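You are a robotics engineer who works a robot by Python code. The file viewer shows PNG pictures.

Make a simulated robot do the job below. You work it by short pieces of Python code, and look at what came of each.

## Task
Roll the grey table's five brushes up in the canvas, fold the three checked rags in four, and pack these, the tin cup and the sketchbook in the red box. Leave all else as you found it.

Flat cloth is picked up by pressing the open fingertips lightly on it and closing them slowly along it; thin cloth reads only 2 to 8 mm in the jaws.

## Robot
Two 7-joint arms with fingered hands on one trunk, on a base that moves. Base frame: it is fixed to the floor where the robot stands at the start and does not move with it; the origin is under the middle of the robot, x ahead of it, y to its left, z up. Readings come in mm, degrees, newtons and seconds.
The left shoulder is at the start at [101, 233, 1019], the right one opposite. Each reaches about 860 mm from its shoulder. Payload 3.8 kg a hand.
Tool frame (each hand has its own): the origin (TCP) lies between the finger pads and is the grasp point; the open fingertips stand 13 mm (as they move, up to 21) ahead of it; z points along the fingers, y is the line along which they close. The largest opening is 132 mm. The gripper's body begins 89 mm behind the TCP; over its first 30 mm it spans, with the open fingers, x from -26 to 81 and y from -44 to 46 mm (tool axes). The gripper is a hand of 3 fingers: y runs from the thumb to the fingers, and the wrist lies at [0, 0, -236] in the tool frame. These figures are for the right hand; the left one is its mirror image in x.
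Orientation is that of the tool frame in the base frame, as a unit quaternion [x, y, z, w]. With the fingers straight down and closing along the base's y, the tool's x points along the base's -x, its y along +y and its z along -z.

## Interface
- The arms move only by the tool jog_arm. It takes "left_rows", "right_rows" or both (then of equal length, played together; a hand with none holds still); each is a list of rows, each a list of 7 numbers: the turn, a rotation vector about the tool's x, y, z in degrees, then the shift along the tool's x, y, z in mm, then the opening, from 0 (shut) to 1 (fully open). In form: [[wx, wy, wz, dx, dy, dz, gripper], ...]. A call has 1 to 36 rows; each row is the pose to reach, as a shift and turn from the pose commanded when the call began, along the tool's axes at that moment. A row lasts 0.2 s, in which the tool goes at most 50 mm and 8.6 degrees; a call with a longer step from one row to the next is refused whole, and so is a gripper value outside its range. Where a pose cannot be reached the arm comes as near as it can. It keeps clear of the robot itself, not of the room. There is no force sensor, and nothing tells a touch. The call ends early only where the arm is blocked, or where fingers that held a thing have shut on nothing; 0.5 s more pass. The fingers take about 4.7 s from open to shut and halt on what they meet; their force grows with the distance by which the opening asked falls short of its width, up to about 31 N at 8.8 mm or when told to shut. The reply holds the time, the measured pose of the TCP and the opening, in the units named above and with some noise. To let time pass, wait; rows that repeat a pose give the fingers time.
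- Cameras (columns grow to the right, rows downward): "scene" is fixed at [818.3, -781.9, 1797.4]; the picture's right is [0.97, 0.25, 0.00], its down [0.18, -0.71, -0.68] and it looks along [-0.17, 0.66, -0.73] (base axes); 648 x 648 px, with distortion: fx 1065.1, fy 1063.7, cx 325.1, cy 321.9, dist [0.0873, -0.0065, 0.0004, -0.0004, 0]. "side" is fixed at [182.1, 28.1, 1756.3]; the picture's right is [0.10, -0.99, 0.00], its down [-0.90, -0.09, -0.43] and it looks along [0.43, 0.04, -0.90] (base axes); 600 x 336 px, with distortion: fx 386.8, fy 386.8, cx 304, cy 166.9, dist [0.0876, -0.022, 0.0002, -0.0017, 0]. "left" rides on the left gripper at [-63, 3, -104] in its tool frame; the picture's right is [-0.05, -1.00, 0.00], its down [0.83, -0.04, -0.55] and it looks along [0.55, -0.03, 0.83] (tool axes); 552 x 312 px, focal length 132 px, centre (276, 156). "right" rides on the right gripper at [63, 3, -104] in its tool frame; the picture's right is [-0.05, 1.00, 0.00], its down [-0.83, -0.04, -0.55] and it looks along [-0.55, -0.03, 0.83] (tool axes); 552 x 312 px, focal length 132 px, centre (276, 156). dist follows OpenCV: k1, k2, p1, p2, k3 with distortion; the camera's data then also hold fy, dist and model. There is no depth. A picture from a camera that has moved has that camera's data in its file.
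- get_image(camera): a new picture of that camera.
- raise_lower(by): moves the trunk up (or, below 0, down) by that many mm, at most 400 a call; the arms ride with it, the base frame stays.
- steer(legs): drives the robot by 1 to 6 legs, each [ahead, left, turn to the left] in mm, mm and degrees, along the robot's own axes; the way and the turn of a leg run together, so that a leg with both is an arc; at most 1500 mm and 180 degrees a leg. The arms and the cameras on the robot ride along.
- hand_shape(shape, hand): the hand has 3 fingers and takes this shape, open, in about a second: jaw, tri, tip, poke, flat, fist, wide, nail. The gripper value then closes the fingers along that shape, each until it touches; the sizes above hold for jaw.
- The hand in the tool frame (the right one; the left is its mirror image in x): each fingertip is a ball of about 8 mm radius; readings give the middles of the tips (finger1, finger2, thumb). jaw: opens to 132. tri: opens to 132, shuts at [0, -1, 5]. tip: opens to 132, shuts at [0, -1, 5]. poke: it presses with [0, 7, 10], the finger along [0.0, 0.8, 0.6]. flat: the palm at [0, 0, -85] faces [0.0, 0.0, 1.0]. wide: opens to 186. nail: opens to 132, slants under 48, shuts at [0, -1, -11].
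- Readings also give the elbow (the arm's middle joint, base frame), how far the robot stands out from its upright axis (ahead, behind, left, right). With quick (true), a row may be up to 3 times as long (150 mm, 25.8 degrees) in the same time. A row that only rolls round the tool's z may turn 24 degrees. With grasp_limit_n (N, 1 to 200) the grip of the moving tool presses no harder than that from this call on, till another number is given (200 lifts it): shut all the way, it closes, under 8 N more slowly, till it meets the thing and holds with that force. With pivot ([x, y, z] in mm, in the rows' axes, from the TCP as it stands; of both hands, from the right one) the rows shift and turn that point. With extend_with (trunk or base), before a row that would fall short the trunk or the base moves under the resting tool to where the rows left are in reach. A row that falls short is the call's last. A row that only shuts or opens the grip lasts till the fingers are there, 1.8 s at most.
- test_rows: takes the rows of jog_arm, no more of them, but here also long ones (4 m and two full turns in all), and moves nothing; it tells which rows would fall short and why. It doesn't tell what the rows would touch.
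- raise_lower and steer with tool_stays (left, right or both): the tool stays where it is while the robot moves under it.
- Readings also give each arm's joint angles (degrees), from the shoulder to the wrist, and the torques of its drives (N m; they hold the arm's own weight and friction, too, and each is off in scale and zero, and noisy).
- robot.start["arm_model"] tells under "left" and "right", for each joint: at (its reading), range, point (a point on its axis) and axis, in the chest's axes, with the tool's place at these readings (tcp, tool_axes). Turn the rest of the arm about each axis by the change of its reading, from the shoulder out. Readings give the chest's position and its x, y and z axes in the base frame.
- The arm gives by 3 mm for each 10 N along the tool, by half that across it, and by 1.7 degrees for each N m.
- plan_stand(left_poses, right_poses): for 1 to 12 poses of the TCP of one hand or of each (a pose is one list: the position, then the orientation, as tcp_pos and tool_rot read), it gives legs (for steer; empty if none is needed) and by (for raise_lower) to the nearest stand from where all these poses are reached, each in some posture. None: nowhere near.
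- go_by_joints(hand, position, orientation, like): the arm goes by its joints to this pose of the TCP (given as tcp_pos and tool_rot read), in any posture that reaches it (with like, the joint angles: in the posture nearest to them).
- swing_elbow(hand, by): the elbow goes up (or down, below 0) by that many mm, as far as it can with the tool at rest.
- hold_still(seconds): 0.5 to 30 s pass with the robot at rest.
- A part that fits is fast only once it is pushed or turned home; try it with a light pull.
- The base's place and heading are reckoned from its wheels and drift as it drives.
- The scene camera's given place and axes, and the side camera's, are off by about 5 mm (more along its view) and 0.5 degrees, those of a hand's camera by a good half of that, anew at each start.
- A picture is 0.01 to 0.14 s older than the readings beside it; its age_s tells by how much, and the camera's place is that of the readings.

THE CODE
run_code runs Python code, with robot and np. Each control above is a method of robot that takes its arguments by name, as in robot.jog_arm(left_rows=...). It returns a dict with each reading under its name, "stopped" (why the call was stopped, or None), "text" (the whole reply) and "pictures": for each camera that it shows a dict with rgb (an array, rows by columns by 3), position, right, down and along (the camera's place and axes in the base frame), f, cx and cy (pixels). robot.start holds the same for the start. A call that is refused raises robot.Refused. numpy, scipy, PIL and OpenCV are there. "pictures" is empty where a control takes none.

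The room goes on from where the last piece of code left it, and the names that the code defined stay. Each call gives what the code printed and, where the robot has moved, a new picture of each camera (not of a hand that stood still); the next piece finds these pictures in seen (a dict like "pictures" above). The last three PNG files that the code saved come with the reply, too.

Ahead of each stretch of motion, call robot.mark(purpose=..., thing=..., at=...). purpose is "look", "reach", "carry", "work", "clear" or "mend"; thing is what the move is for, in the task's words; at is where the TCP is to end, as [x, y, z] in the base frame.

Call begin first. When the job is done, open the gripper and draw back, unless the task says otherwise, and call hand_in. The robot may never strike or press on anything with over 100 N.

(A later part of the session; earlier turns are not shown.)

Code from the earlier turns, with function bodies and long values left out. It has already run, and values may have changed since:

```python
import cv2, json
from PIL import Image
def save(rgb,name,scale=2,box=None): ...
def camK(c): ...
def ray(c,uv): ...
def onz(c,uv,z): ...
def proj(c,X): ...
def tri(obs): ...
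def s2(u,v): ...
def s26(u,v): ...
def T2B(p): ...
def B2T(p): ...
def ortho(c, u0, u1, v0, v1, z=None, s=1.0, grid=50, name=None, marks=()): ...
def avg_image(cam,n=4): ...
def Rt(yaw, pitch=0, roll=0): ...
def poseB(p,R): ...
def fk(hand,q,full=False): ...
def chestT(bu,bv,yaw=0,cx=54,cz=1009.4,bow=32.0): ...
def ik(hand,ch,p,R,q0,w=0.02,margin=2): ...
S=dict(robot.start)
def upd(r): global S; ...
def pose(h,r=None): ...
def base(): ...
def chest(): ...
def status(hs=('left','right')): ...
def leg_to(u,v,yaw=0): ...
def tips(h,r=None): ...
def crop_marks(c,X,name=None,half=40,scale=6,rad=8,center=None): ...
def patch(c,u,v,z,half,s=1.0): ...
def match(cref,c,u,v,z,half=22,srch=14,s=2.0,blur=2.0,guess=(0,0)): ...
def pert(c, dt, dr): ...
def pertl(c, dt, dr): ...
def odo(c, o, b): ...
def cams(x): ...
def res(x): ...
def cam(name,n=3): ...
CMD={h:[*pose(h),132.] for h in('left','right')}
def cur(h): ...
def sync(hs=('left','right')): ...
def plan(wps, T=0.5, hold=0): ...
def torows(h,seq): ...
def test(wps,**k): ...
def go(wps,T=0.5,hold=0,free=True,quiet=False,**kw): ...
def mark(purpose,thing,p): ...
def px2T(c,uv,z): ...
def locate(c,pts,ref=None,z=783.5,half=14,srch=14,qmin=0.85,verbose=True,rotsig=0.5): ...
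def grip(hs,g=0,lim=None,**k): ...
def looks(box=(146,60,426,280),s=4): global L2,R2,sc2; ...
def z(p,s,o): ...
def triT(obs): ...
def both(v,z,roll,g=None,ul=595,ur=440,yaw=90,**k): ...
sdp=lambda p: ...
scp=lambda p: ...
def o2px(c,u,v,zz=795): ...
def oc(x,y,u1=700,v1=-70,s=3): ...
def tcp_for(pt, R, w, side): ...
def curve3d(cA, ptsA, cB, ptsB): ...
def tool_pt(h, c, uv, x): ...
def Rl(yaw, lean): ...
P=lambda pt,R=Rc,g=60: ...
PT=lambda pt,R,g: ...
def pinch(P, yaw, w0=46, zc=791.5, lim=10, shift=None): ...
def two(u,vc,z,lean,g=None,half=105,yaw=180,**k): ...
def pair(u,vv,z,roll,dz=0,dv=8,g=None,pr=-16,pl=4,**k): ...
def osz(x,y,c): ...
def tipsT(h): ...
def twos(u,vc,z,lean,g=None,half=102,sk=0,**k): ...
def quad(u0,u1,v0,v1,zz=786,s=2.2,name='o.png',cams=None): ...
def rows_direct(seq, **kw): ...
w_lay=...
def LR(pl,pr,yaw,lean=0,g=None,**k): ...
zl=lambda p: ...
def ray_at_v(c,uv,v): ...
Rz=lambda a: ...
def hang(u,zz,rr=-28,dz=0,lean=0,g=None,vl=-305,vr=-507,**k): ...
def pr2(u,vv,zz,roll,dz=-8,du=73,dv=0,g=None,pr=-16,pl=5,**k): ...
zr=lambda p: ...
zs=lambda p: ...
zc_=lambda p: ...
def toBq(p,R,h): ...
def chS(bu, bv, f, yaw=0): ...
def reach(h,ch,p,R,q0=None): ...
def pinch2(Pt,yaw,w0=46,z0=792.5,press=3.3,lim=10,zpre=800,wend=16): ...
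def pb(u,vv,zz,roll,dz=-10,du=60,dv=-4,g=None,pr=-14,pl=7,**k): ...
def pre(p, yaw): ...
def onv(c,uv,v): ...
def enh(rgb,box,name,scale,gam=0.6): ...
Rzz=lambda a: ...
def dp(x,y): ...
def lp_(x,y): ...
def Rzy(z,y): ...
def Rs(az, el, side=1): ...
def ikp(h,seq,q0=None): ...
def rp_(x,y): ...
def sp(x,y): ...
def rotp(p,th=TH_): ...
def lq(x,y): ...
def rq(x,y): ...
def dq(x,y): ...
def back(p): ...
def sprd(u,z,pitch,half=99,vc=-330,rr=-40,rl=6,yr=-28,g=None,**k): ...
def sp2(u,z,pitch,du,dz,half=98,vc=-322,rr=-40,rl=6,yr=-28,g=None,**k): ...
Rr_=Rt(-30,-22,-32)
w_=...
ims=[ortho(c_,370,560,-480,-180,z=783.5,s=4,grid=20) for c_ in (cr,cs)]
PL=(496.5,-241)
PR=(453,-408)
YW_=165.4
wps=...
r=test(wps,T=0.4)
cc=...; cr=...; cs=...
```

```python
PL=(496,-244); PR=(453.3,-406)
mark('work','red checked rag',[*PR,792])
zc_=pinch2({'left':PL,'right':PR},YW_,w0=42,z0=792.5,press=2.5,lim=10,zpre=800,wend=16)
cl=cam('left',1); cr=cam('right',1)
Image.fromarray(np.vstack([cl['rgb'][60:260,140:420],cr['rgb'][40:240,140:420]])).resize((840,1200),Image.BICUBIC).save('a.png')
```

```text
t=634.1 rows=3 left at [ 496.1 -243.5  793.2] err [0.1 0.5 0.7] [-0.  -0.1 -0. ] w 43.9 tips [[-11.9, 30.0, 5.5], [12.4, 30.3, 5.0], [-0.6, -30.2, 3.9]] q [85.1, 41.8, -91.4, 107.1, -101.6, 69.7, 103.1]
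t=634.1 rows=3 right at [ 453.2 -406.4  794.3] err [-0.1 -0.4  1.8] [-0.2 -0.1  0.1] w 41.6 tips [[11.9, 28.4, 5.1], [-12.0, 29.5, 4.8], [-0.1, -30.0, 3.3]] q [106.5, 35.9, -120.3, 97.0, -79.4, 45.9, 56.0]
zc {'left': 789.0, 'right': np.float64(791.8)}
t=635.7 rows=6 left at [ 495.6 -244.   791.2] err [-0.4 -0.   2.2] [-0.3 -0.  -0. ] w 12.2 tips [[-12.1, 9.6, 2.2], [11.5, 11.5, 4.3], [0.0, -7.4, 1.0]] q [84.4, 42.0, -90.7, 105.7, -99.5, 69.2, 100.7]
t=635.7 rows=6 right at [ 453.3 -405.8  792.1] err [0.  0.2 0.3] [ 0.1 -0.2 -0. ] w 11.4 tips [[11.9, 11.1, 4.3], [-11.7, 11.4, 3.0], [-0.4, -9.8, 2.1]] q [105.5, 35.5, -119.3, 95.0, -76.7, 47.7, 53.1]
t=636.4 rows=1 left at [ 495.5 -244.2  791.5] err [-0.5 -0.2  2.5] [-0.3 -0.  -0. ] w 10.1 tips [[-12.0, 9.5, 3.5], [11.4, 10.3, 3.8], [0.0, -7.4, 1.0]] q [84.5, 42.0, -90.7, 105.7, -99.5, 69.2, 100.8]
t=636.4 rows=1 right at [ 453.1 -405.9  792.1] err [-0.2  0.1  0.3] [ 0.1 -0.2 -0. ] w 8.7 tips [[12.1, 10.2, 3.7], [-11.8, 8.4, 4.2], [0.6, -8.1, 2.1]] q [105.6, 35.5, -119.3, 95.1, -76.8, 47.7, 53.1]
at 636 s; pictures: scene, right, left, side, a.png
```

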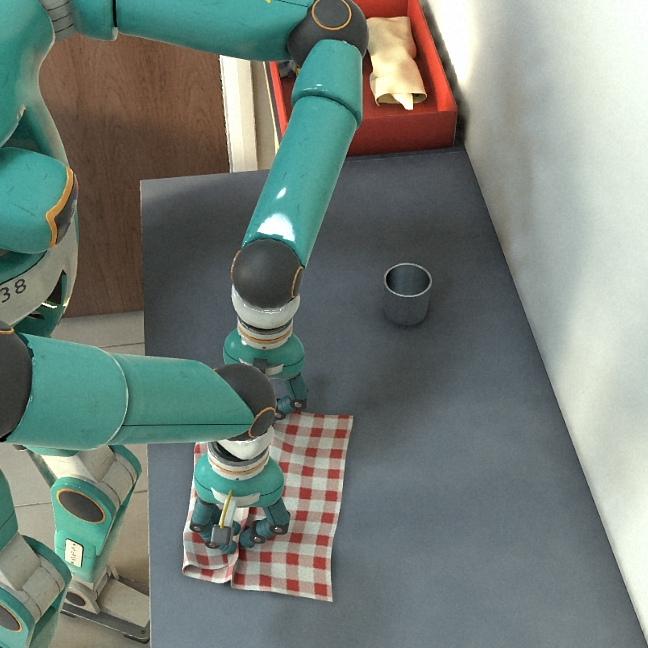

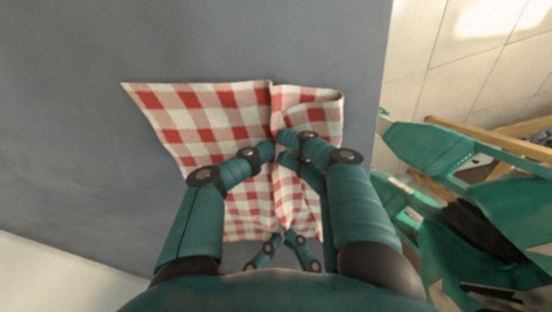

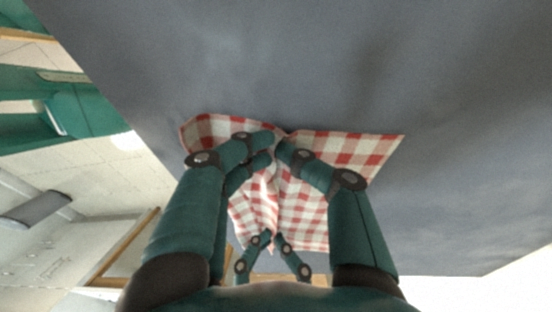

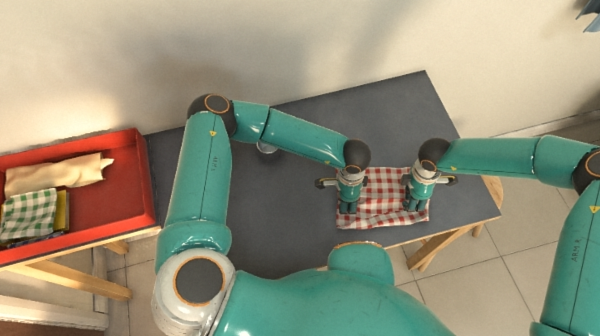

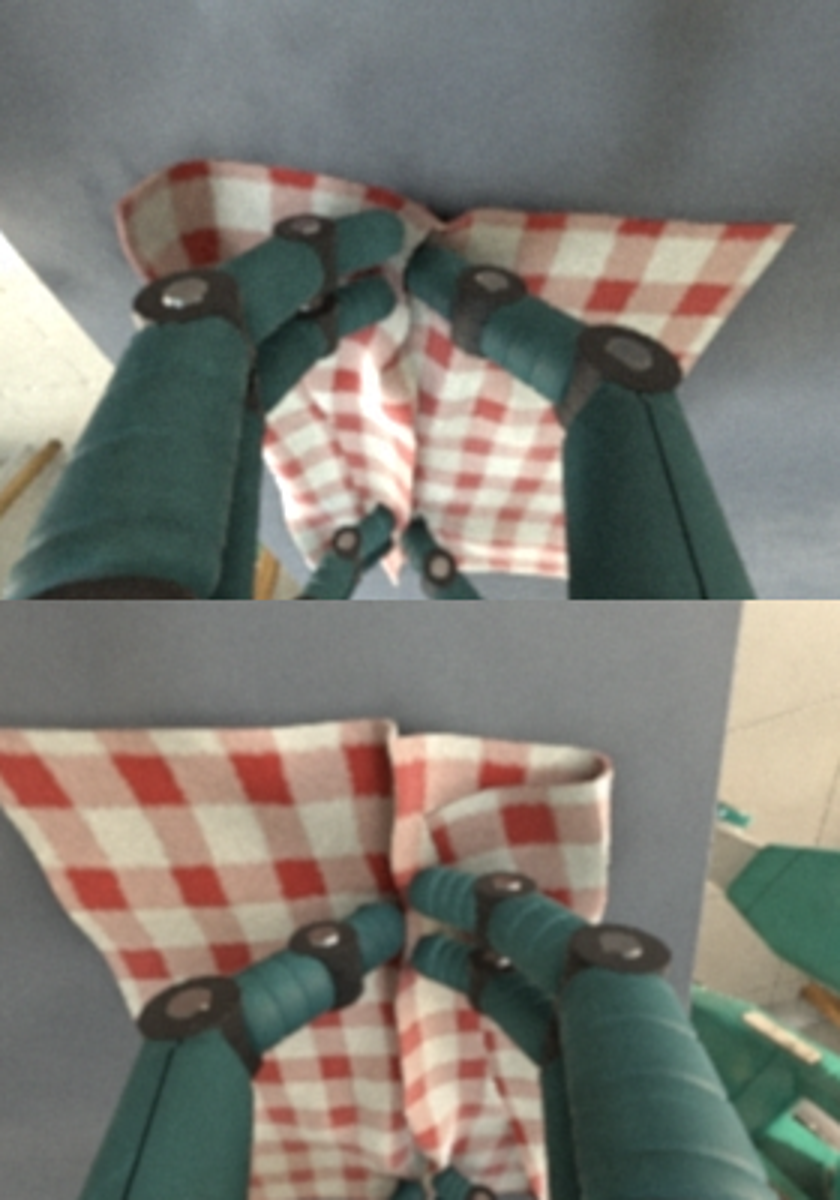

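```python
VC=-320; HF=83.5
wps=[{'left':([*PL,802],Rl(YW_,-2),None),'right':([*PR,802],Rl(YW_,-2),None),'v':30},
     {'left':([510,-243,880],Rl(168,0),None),'right':([475,-406.5,880],Rl(168,0),None),'v':110},
     twos(560,VC,928,4,half=HF,sk=6,v=130),twos(605,VC,926,8,half=HF,v=90)]
r=test(wps,T=0.4)
if 'every row' in r['text']:
    mark('work','red checked rag',[605,VC-HF,926])
    go(wps,T=0.4)
```

```text
14 rows: every row is in reach
left fingertips at the last pose, as now bent (base frame): [[642.0, 20.0, 926.0], [650.0, -3.0, 926.0], [661.0, 15.0, 931.0]]
right fingertips at the last pose, as now bent (base frame): [[708.0, -160.0, 921.0], [700.0, -137.0, 921.0], [720.0, -142.0, 925.0]]
t=639.6 rows=14 left at [ 605.  -235.8  926.2] err [-0.   0.7  0.2] [-0.   0.2 -0. ] w 6.1 tips [[-11.8, 8.1, 4.1], [11.9, 8.8, 3.9], [0.3, -6.9, 2.1]] q [97.0, 53.7, -85.6, 105.7, -93.2, 79.4, 105.7]
t=639.6 rows=14 right at [ 605.2 -403.6  926.4] err [ 0.2 -0.1  0.4] [-0.3 -0.4 -0. ] w 8.0 tips [[12.4, 9.2, 3.2], [-11.8, 8.4, 4.2], [0.6, -7.3, 2.9]] q [112.4, 30.1, -106.8, 72.8, -68.4, 59.1, 26.2]
at 640 s; pictures: scene, right, left, side
```

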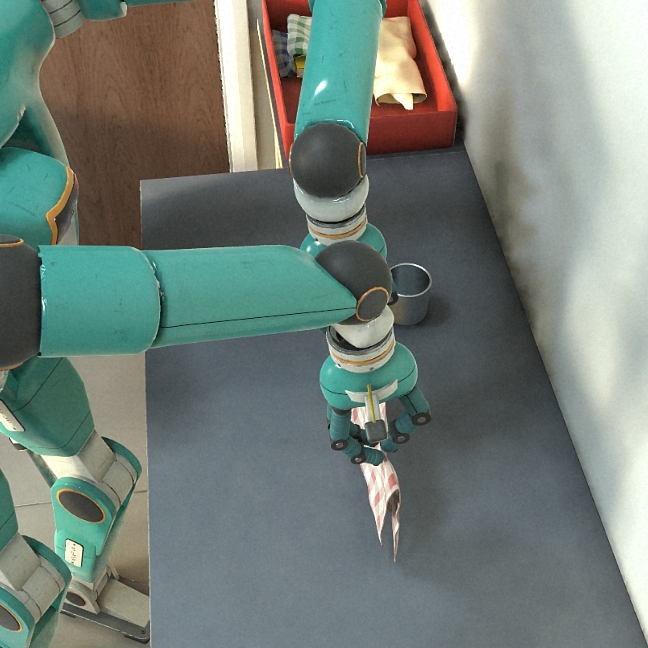

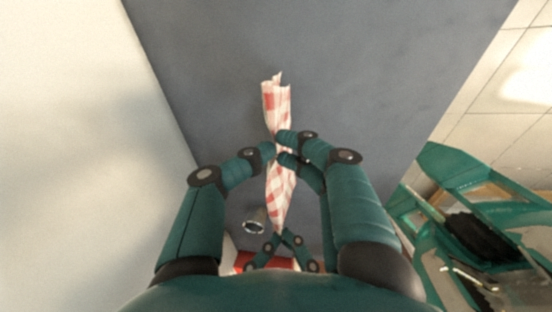

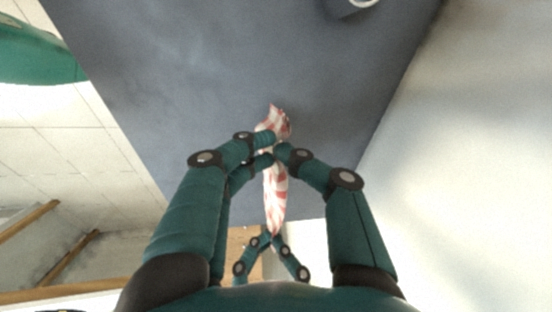

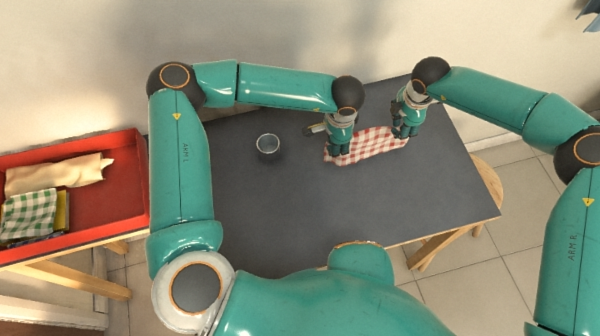

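```python
cc=cam('scene',1); cr=cam('right',1); cl=cam('left',1); cs=cam('side',1)
enh(cs['rgb'],(305,100,435,185),'c.png',9,0.8)
enh(cc['rgb'],(330,430,430,580),'b.png',6,0.9)
a_=cv2.resize(cl['rgb'][85:245,235:315],None,fx=6,fy=6,interpolation=cv2.INTER_CUBIC);b_=cv2.resize(cr['rgb'][55:215,235:315],None,fx=6,fy=6,interpolation=cv2.INTER_CUBIC)
Image.fromarray(np.hstack([a_,b_])).save('a.png')
print([ (w['left'][0],np.round(np.degrees(np.arccos(-w['left'][1][2,2])),1),w['left'][2],{k:v for k,v in w.items() if k not in('left','right')}) for w in w_lay if 'left' in w])
```

```text
[([400, -300.5, 990], np.float64(10.0), None, {'v': 80}), ([440, -300.5, 970], np.float64(8.0), None, {'v': 90}), ([520, -300.5, 885], np.float64(4.0), None, {'v': 110}), ([600, -300.5, 805], np.float64(2.0), None, {'v': 110})]
at 641 s; pictures: c.png, b.png, a.png
```

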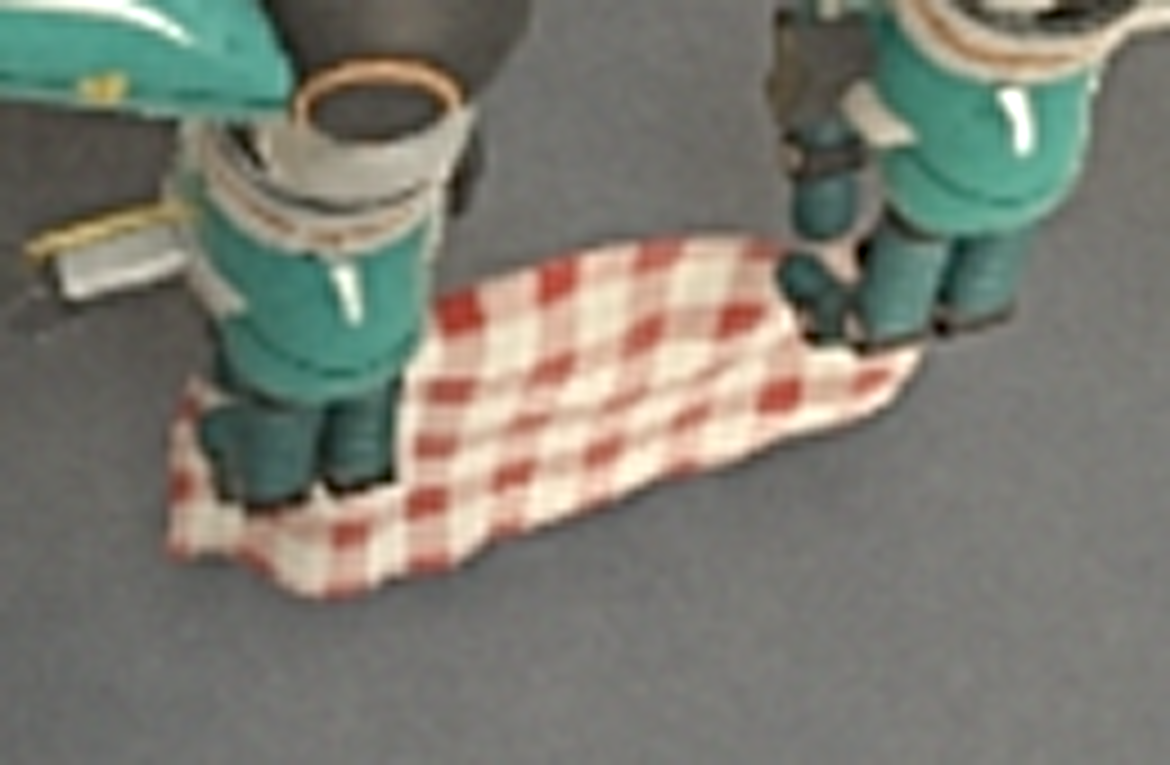

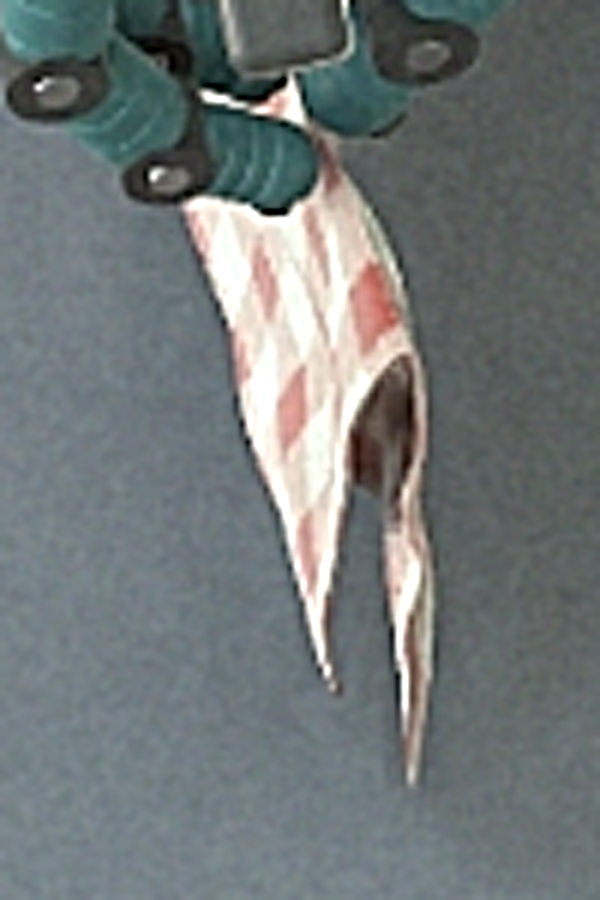

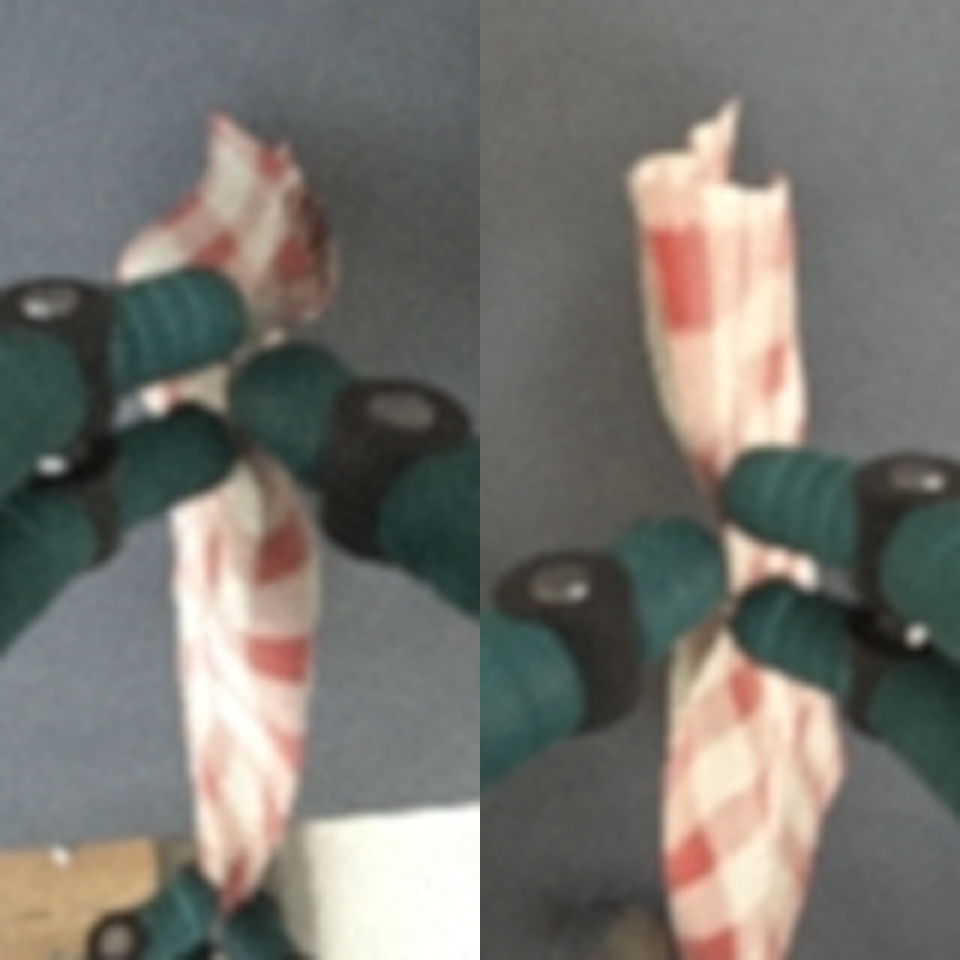

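```python
print(triT([(cc,(330+335/6-.5,430+693/6-.5)),(cr,(235+303/6-.5,55+178/6-.5))]))
print(triT([(cc,(330+412/6-.5,430+788/6-.5)),(cr,(235+257/6-.5,55+100/6-.5))]))
print(triT([(cs,(305+168/9-.5,100+556/9-.5)),(cl,(235+213/6-.5,85+113/6-.5))]))
```

```text
(array([ 605.6, -446.3,  812. ]), [0.1, 0.1])
(array([ 616.8, -462.6,  805. ]), [0.1, 0.1])
(array([ 605.6, -214.6,  834.7]), [0.7, 0.7])
at 641 s; pictures: none, as the robot has not moved
```

```python
wps=[twos(604,VC,903,12,half=HF,v=80),twos(574,VC,884,14,half=HF,v=110),twos(543,VC,866,16,half=HF,v=120),twos(489,VC,826,18,half=HF,v=120),twos(456,VC,803,19,half=HF,v=90)]
r=test(wps,T=0.3)
if 'every row' in r['text']:
    mark('work','red checked rag',[456,VC-HF,803])
    go(wps,T=0.3)
    cc=cam('scene',1); cr=cam('right',1); cl=cam('left',1); cs=cam('side',2)
    quad(400,640,-490,-170,zz=785,s=1.9)
```

```text
11 rows: every row is in reach
left fingertips at the last pose, as now bent (base frame): [[506.0, -35.0, 801.0], [515.0, -57.0, 801.0], [523.0, -41.0, 808.0]]
right fingertips at the last pose, as now bent (base frame): [[571.0, -215.0, 797.0], [563.0, -192.0, 796.0], [581.0, -198.0, 804.0]]
t=643.2 rows=11 left at [ 456.1 -236.2  802.7] err [ 0.1  0.3 -0.3] [-0.3 -0.   0.2] w 6.1 tips [[-11.8, 8.1, 4.1], [11.9, 8.8, 3.9], [0.3, -6.9, 2.1]] q [88.5, 30.6, -97.1, 119.3, -120.9, 86.4, 146.1]
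t=643.2 rows=11 right at [ 455.8 -403.1  803.7] err [-0.2  0.4  0.7] [-0.1  0.   0.1] w 8.0 tips [[12.4, 9.2, 3.2], [-11.8, 8.4, 4.2], [0.6, -7.3, 2.9]] q [105.6, 43.9, -122.3, 114.9, -125.4, 37.2, 79.9]
at 643 s; pictures: scene, right, left, side, o.png
```

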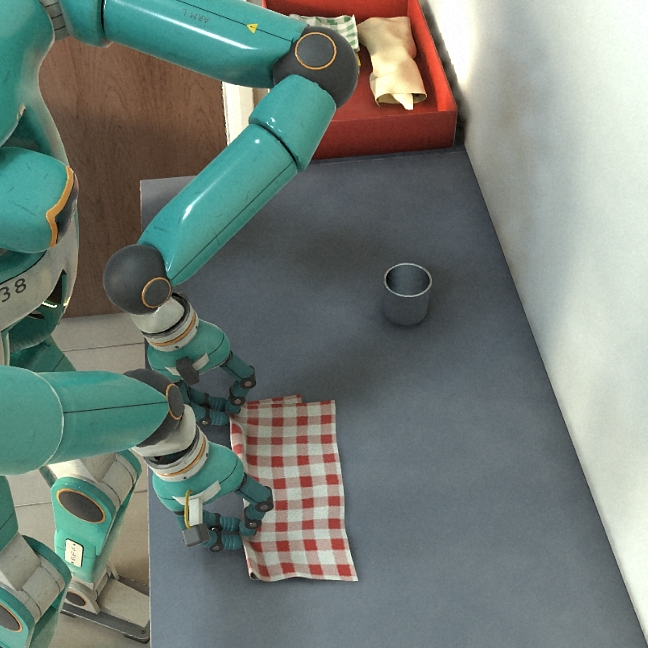

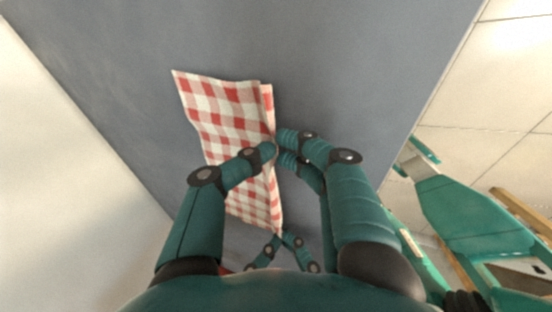

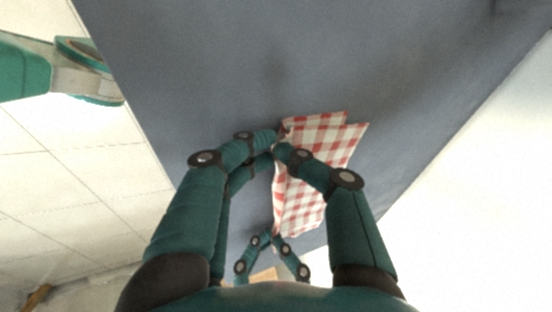

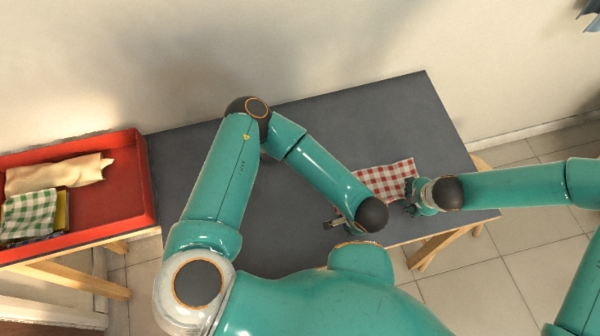

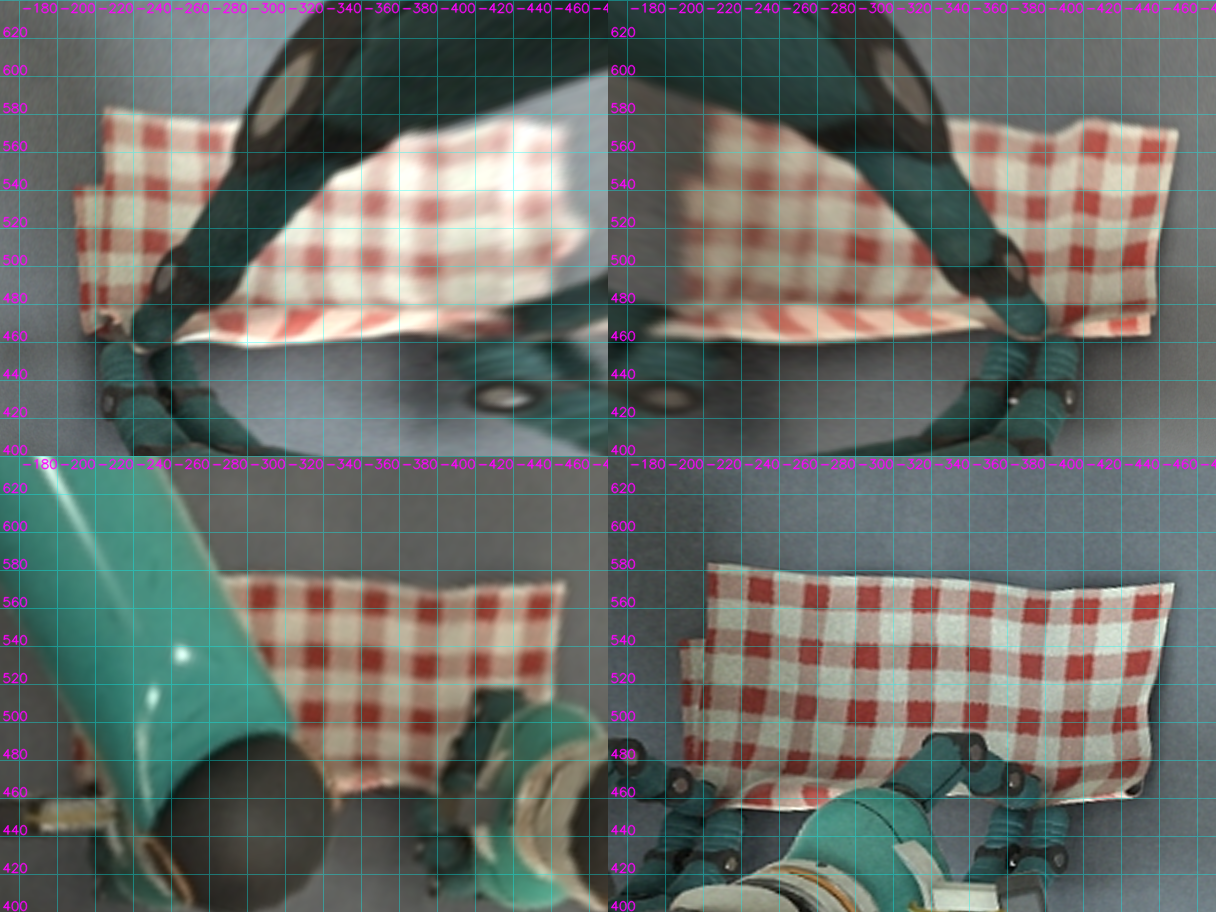

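```python
CMD['left'][2]=S['left_grip_width']
vL=VC+HF
wps=[{'left':([456,vL,803],Rl(180,17),24)},{'left':([438,vL,807],Rl(180,12),26),'v':70},{'left':([445,vL+3,845],Rl(180,5),32),'v':120},{'left':([520,-238,850],Rl(178,0),37),'v':150},{'left':([548,-246,822],Rl(177,-1.5),37),'v':120}]
r=test(wps,T=0.3)
if 'every row' in r['text']:
    mark('mend','red checked rag',[548,-246,822])
    go(wps,T=0.3)
    cc=cam('scene',2); cr=cam('right',2); cl=cam('left',3); cs=cam('side',2)
    quad(400,640,-490,-170,zz=785,s=1.9)
    ortho(cl,410,610,-330,-180,z=785,s=5,grid=20,marks=list(tipsT('left')),name='a.png')
```

```text
12 rows: every row is in reach
left fingertips at the last pose, as now bent (base frame): [[593.0, -10.0, 823.0], [601.0, -32.0, 823.0], [611.0, -16.0, 825.0]]
t=646.1 rows=12 left at [ 548.8 -245.7  821.5] err [ 0.8  0.3 -0.5] [ 0.  -0.2 -0. ] w 35.9 tips [[-11.6, 25.9, 5.0], [11.9, 26.4, 5.2], [-0.6, -28.0, 3.8]] q [85.9, 46.1, -87.0, 102.2, -96.7, 72.3, 104.6]
at 646 s; pictures: scene, left, side, o.png, a.png
```

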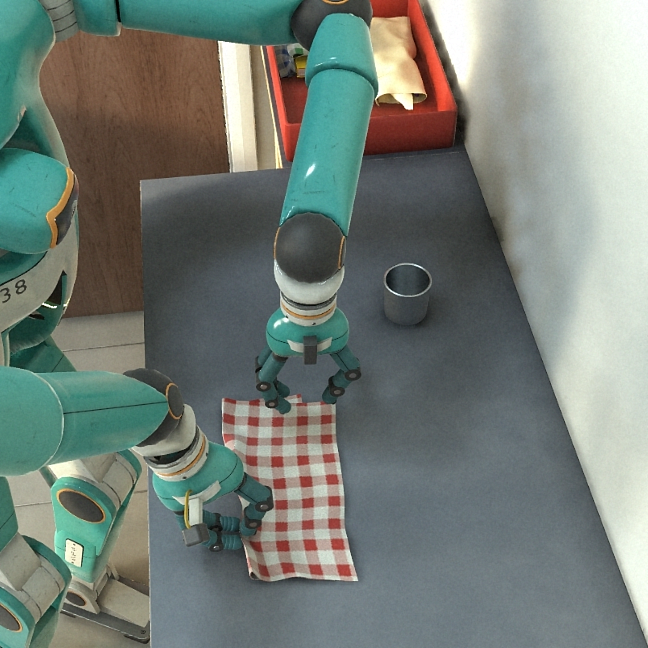

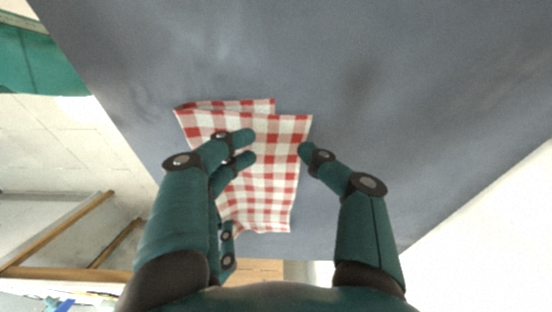

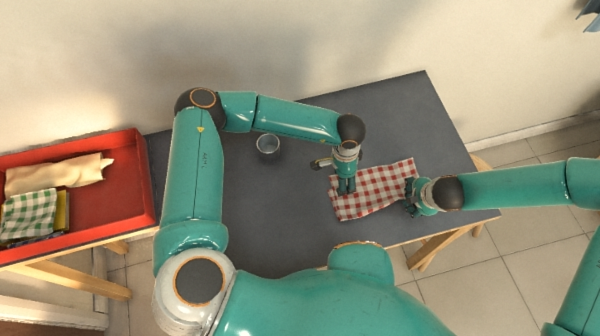

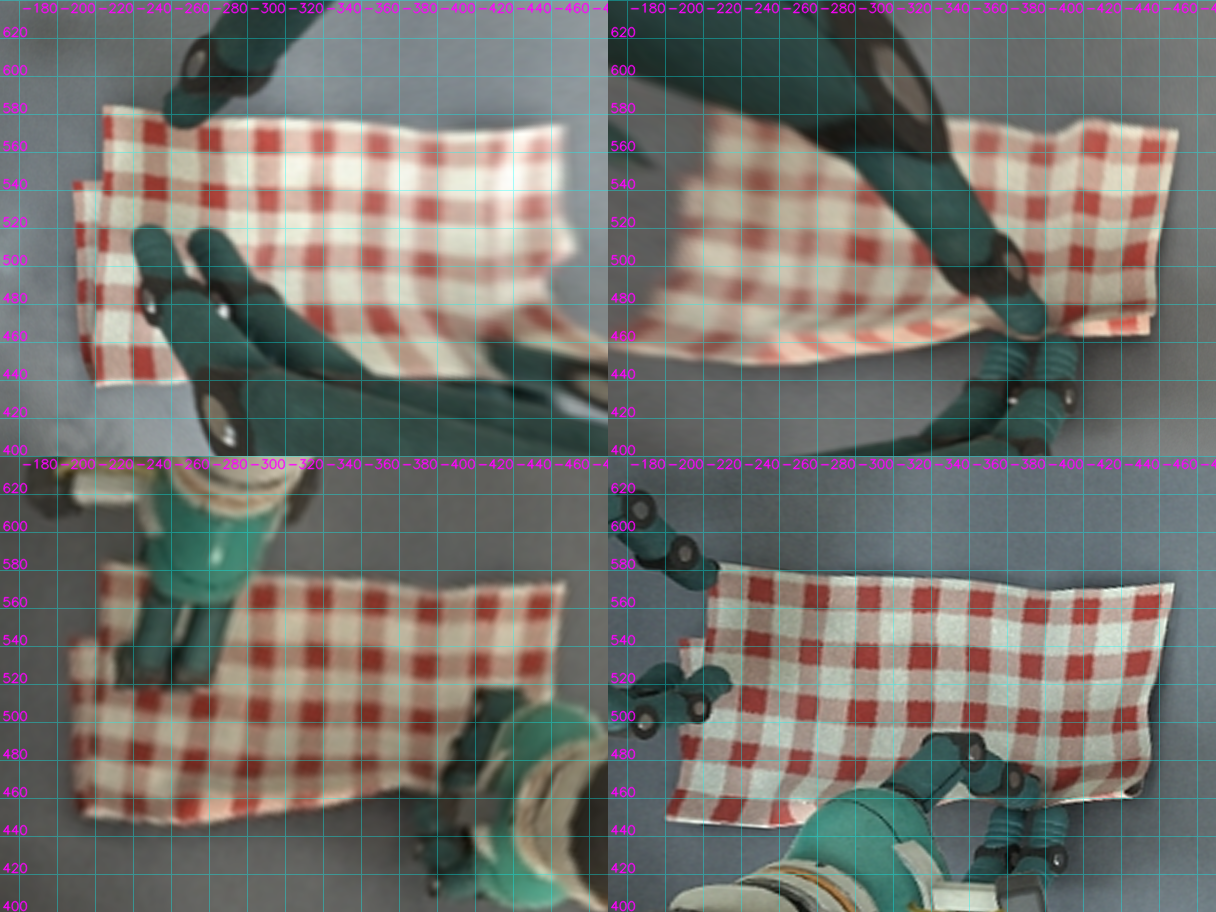

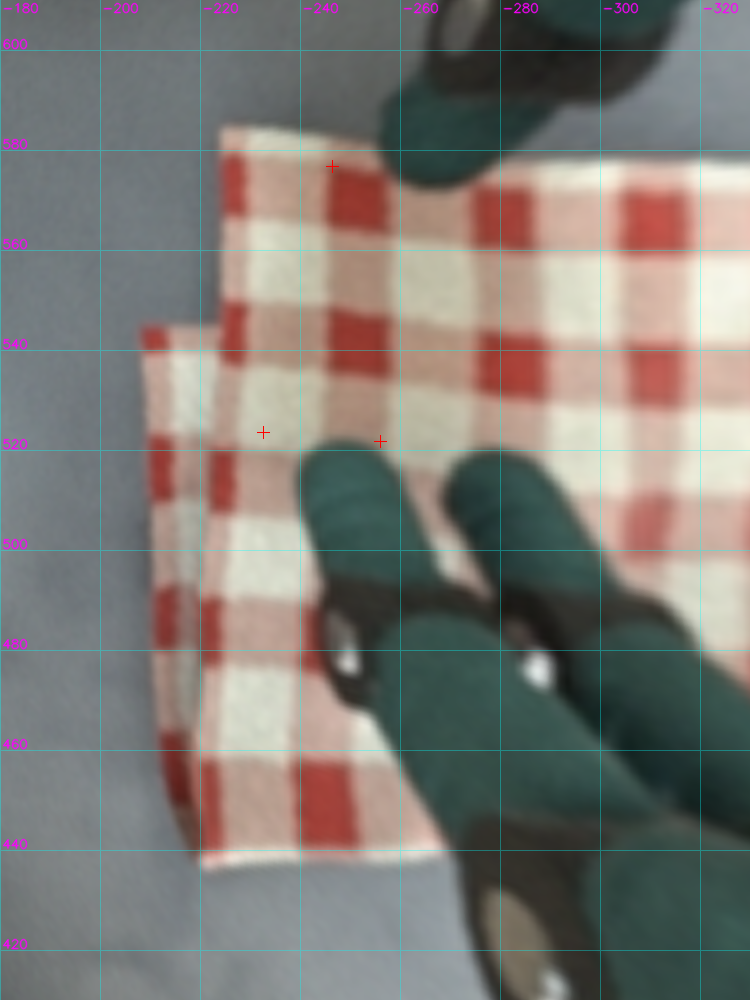

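```python
mark('mend','red checked rag',[540,-247,791])
go([{'left':([554,-248,799],Rl(177,-1.5),29),'v':90},{'left':([554,-248,790.3],Rl(177,-1.5),29),'t':0.35}],T=0.2,free=False)
go([{'left':([546,-247.6,790.3],Rl(177,-3),14),'gv':20}],T=0.0,free=False)
go([{'left':([541,-247.4,790.6],Rl(177,-3),0),'gv':1e4}],T=0.0,free=False,grasp_limit_n=10)
cl=cam('left',2); cc=cam('scene',2)
enh(cl['rgb'],(150,50,390,250),'a.png',5,0.9)
enh(cc['rgb'],(200,350,380,500),'b.png',6,1.0)
```

```text
t=647.4 rows=4 left at [ 554.5 -248.7  794.1] err [ 0.5 -0.7  3.8] [-0.1 -0.  -0. ] w 29.4 tips [[-12.0, 21.7, 5.9], [12.1, 21.8, 4.2], [-0.5, -22.5, 3.0]] q [83.3, 44.1, -87.9, 98.4, -98.5, 70.2, 102.7]
t=648.7 rows=4 left at [ 546.7 -247.9  791.8] err [ 0.7 -0.3  1.5] [-0.1 -0.1 -0. ] w 14.2 tips [[-11.7, 10.0, 2.0], [13.0, 8.6, 2.8], [-0.1, -10.0, 0.8]] q [82.8, 44.0, -87.6, 98.7, -97.7, 70.1, 102.7]
t=649.5 rows=1 left at [ 542.3 -247.7  792.5] err [ 1.3 -0.3  1.9] [-0.2 -0.2  0.1] w 8.7 tips [[-12.0, 7.9, 2.6], [12.1, 6.8, 2.6], [-0.3, -9.0, 2.1]] q [82.9, 43.9, -87.7, 99.5, -98.1, 70.2, 103.6]
at 649 s; pictures: scene, left, side, a.png, b.png
```

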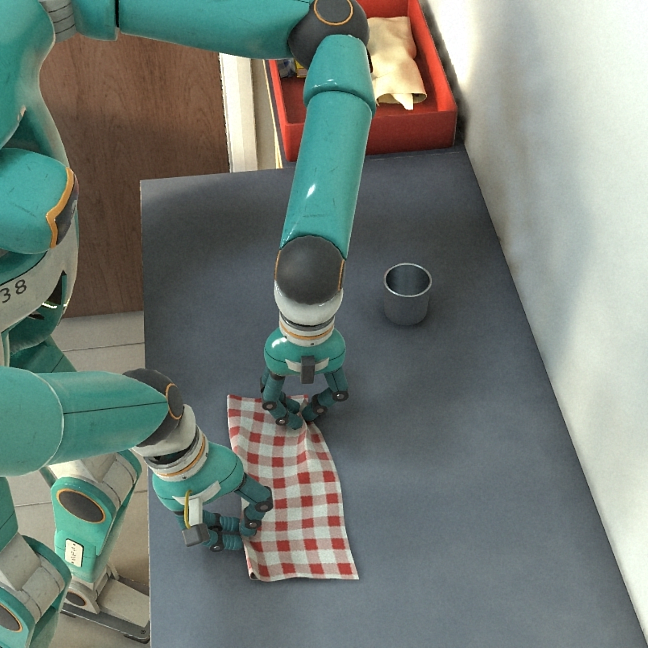

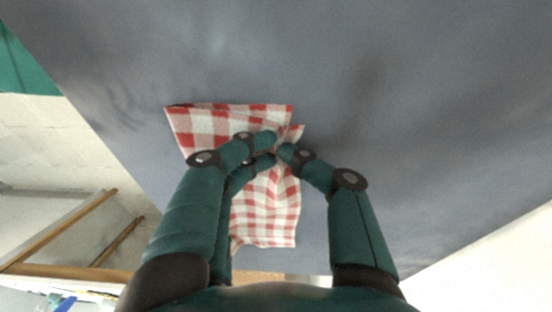

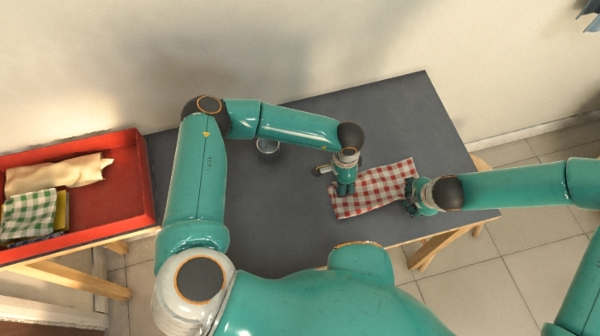

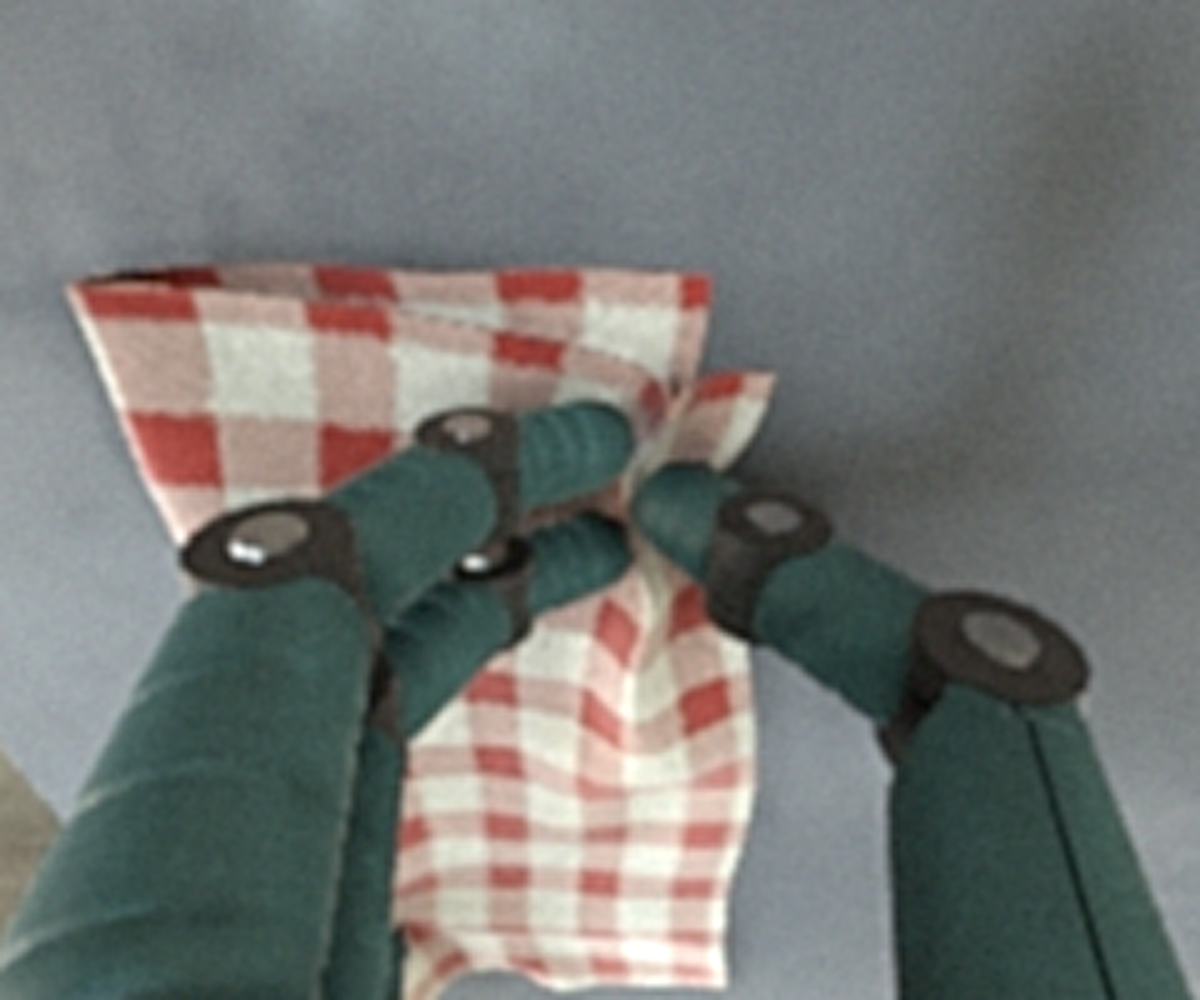

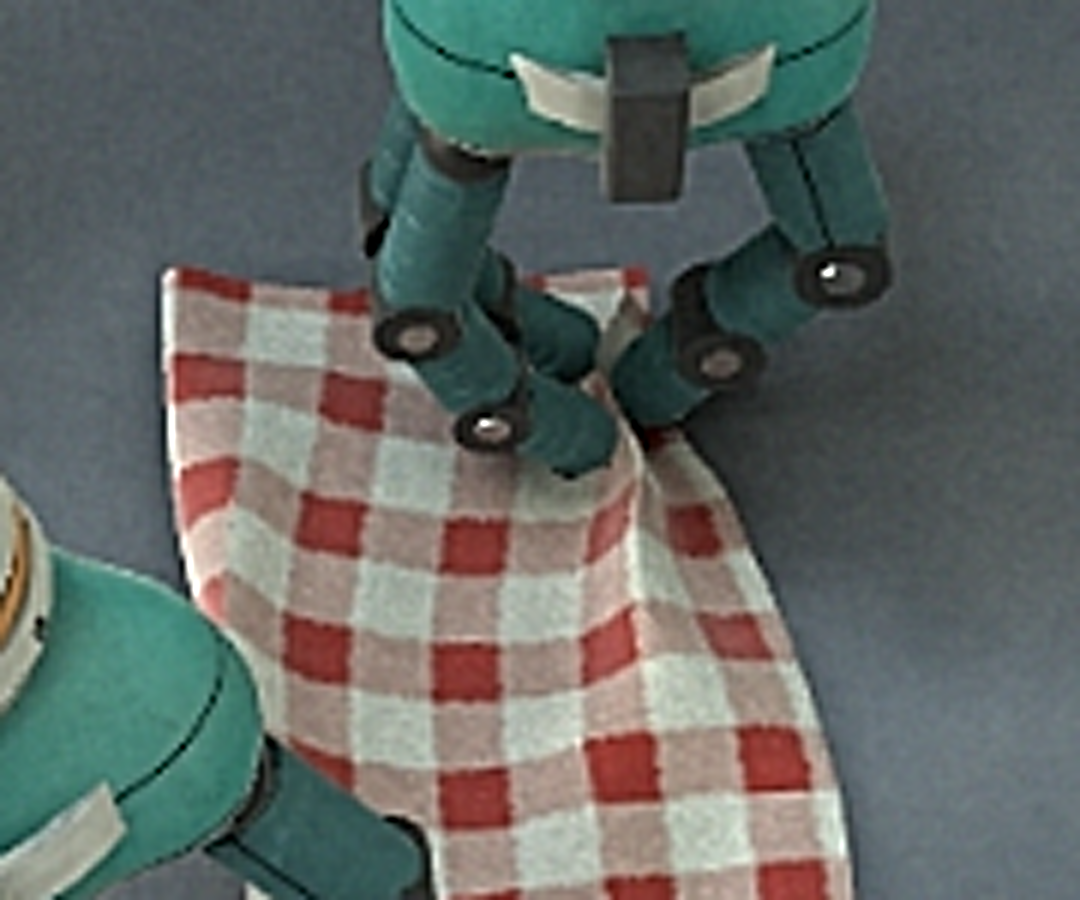

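```python
mark('mend','red checked rag',[504,-233,797])
go([{'left':([540,-247,806],Rl(177,-2),None),'v':40},{'left':([524,-242,842],Rl(180,0),None),'v':80},{'left':([505,-235,846],Rl(183,0),None),'v':70}],T=0.3)
cl=cam('left',2); cc=cam('scene',2); cr=cam('right',2); cs=cam('side',2)
quad(400,640,-490,-170,zz=785,s=1.9)
enh(cl['rgb'],(150,50,390,250),'a.png',5,0.9)
enh(cc['rgb'],(200,350,380,600),'b.png',4,1.0)
```

```text
t=651.5 rows=8 left at [ 505.1 -234.9  846.2] err [0.1 0.1 0.2] [-0.   0.  -0.3] w 5.9 tips [[-11.5, 7.1, 4.2], [12.1, 6.0, 3.6], [0.0, -8.2, 0.8]] q [88.3, 46.8, -86.9, 112.8, -98.3, 74.6, 120.9]
at 652 s; pictures: scene, left, side, o.png, a.png, b.png
```

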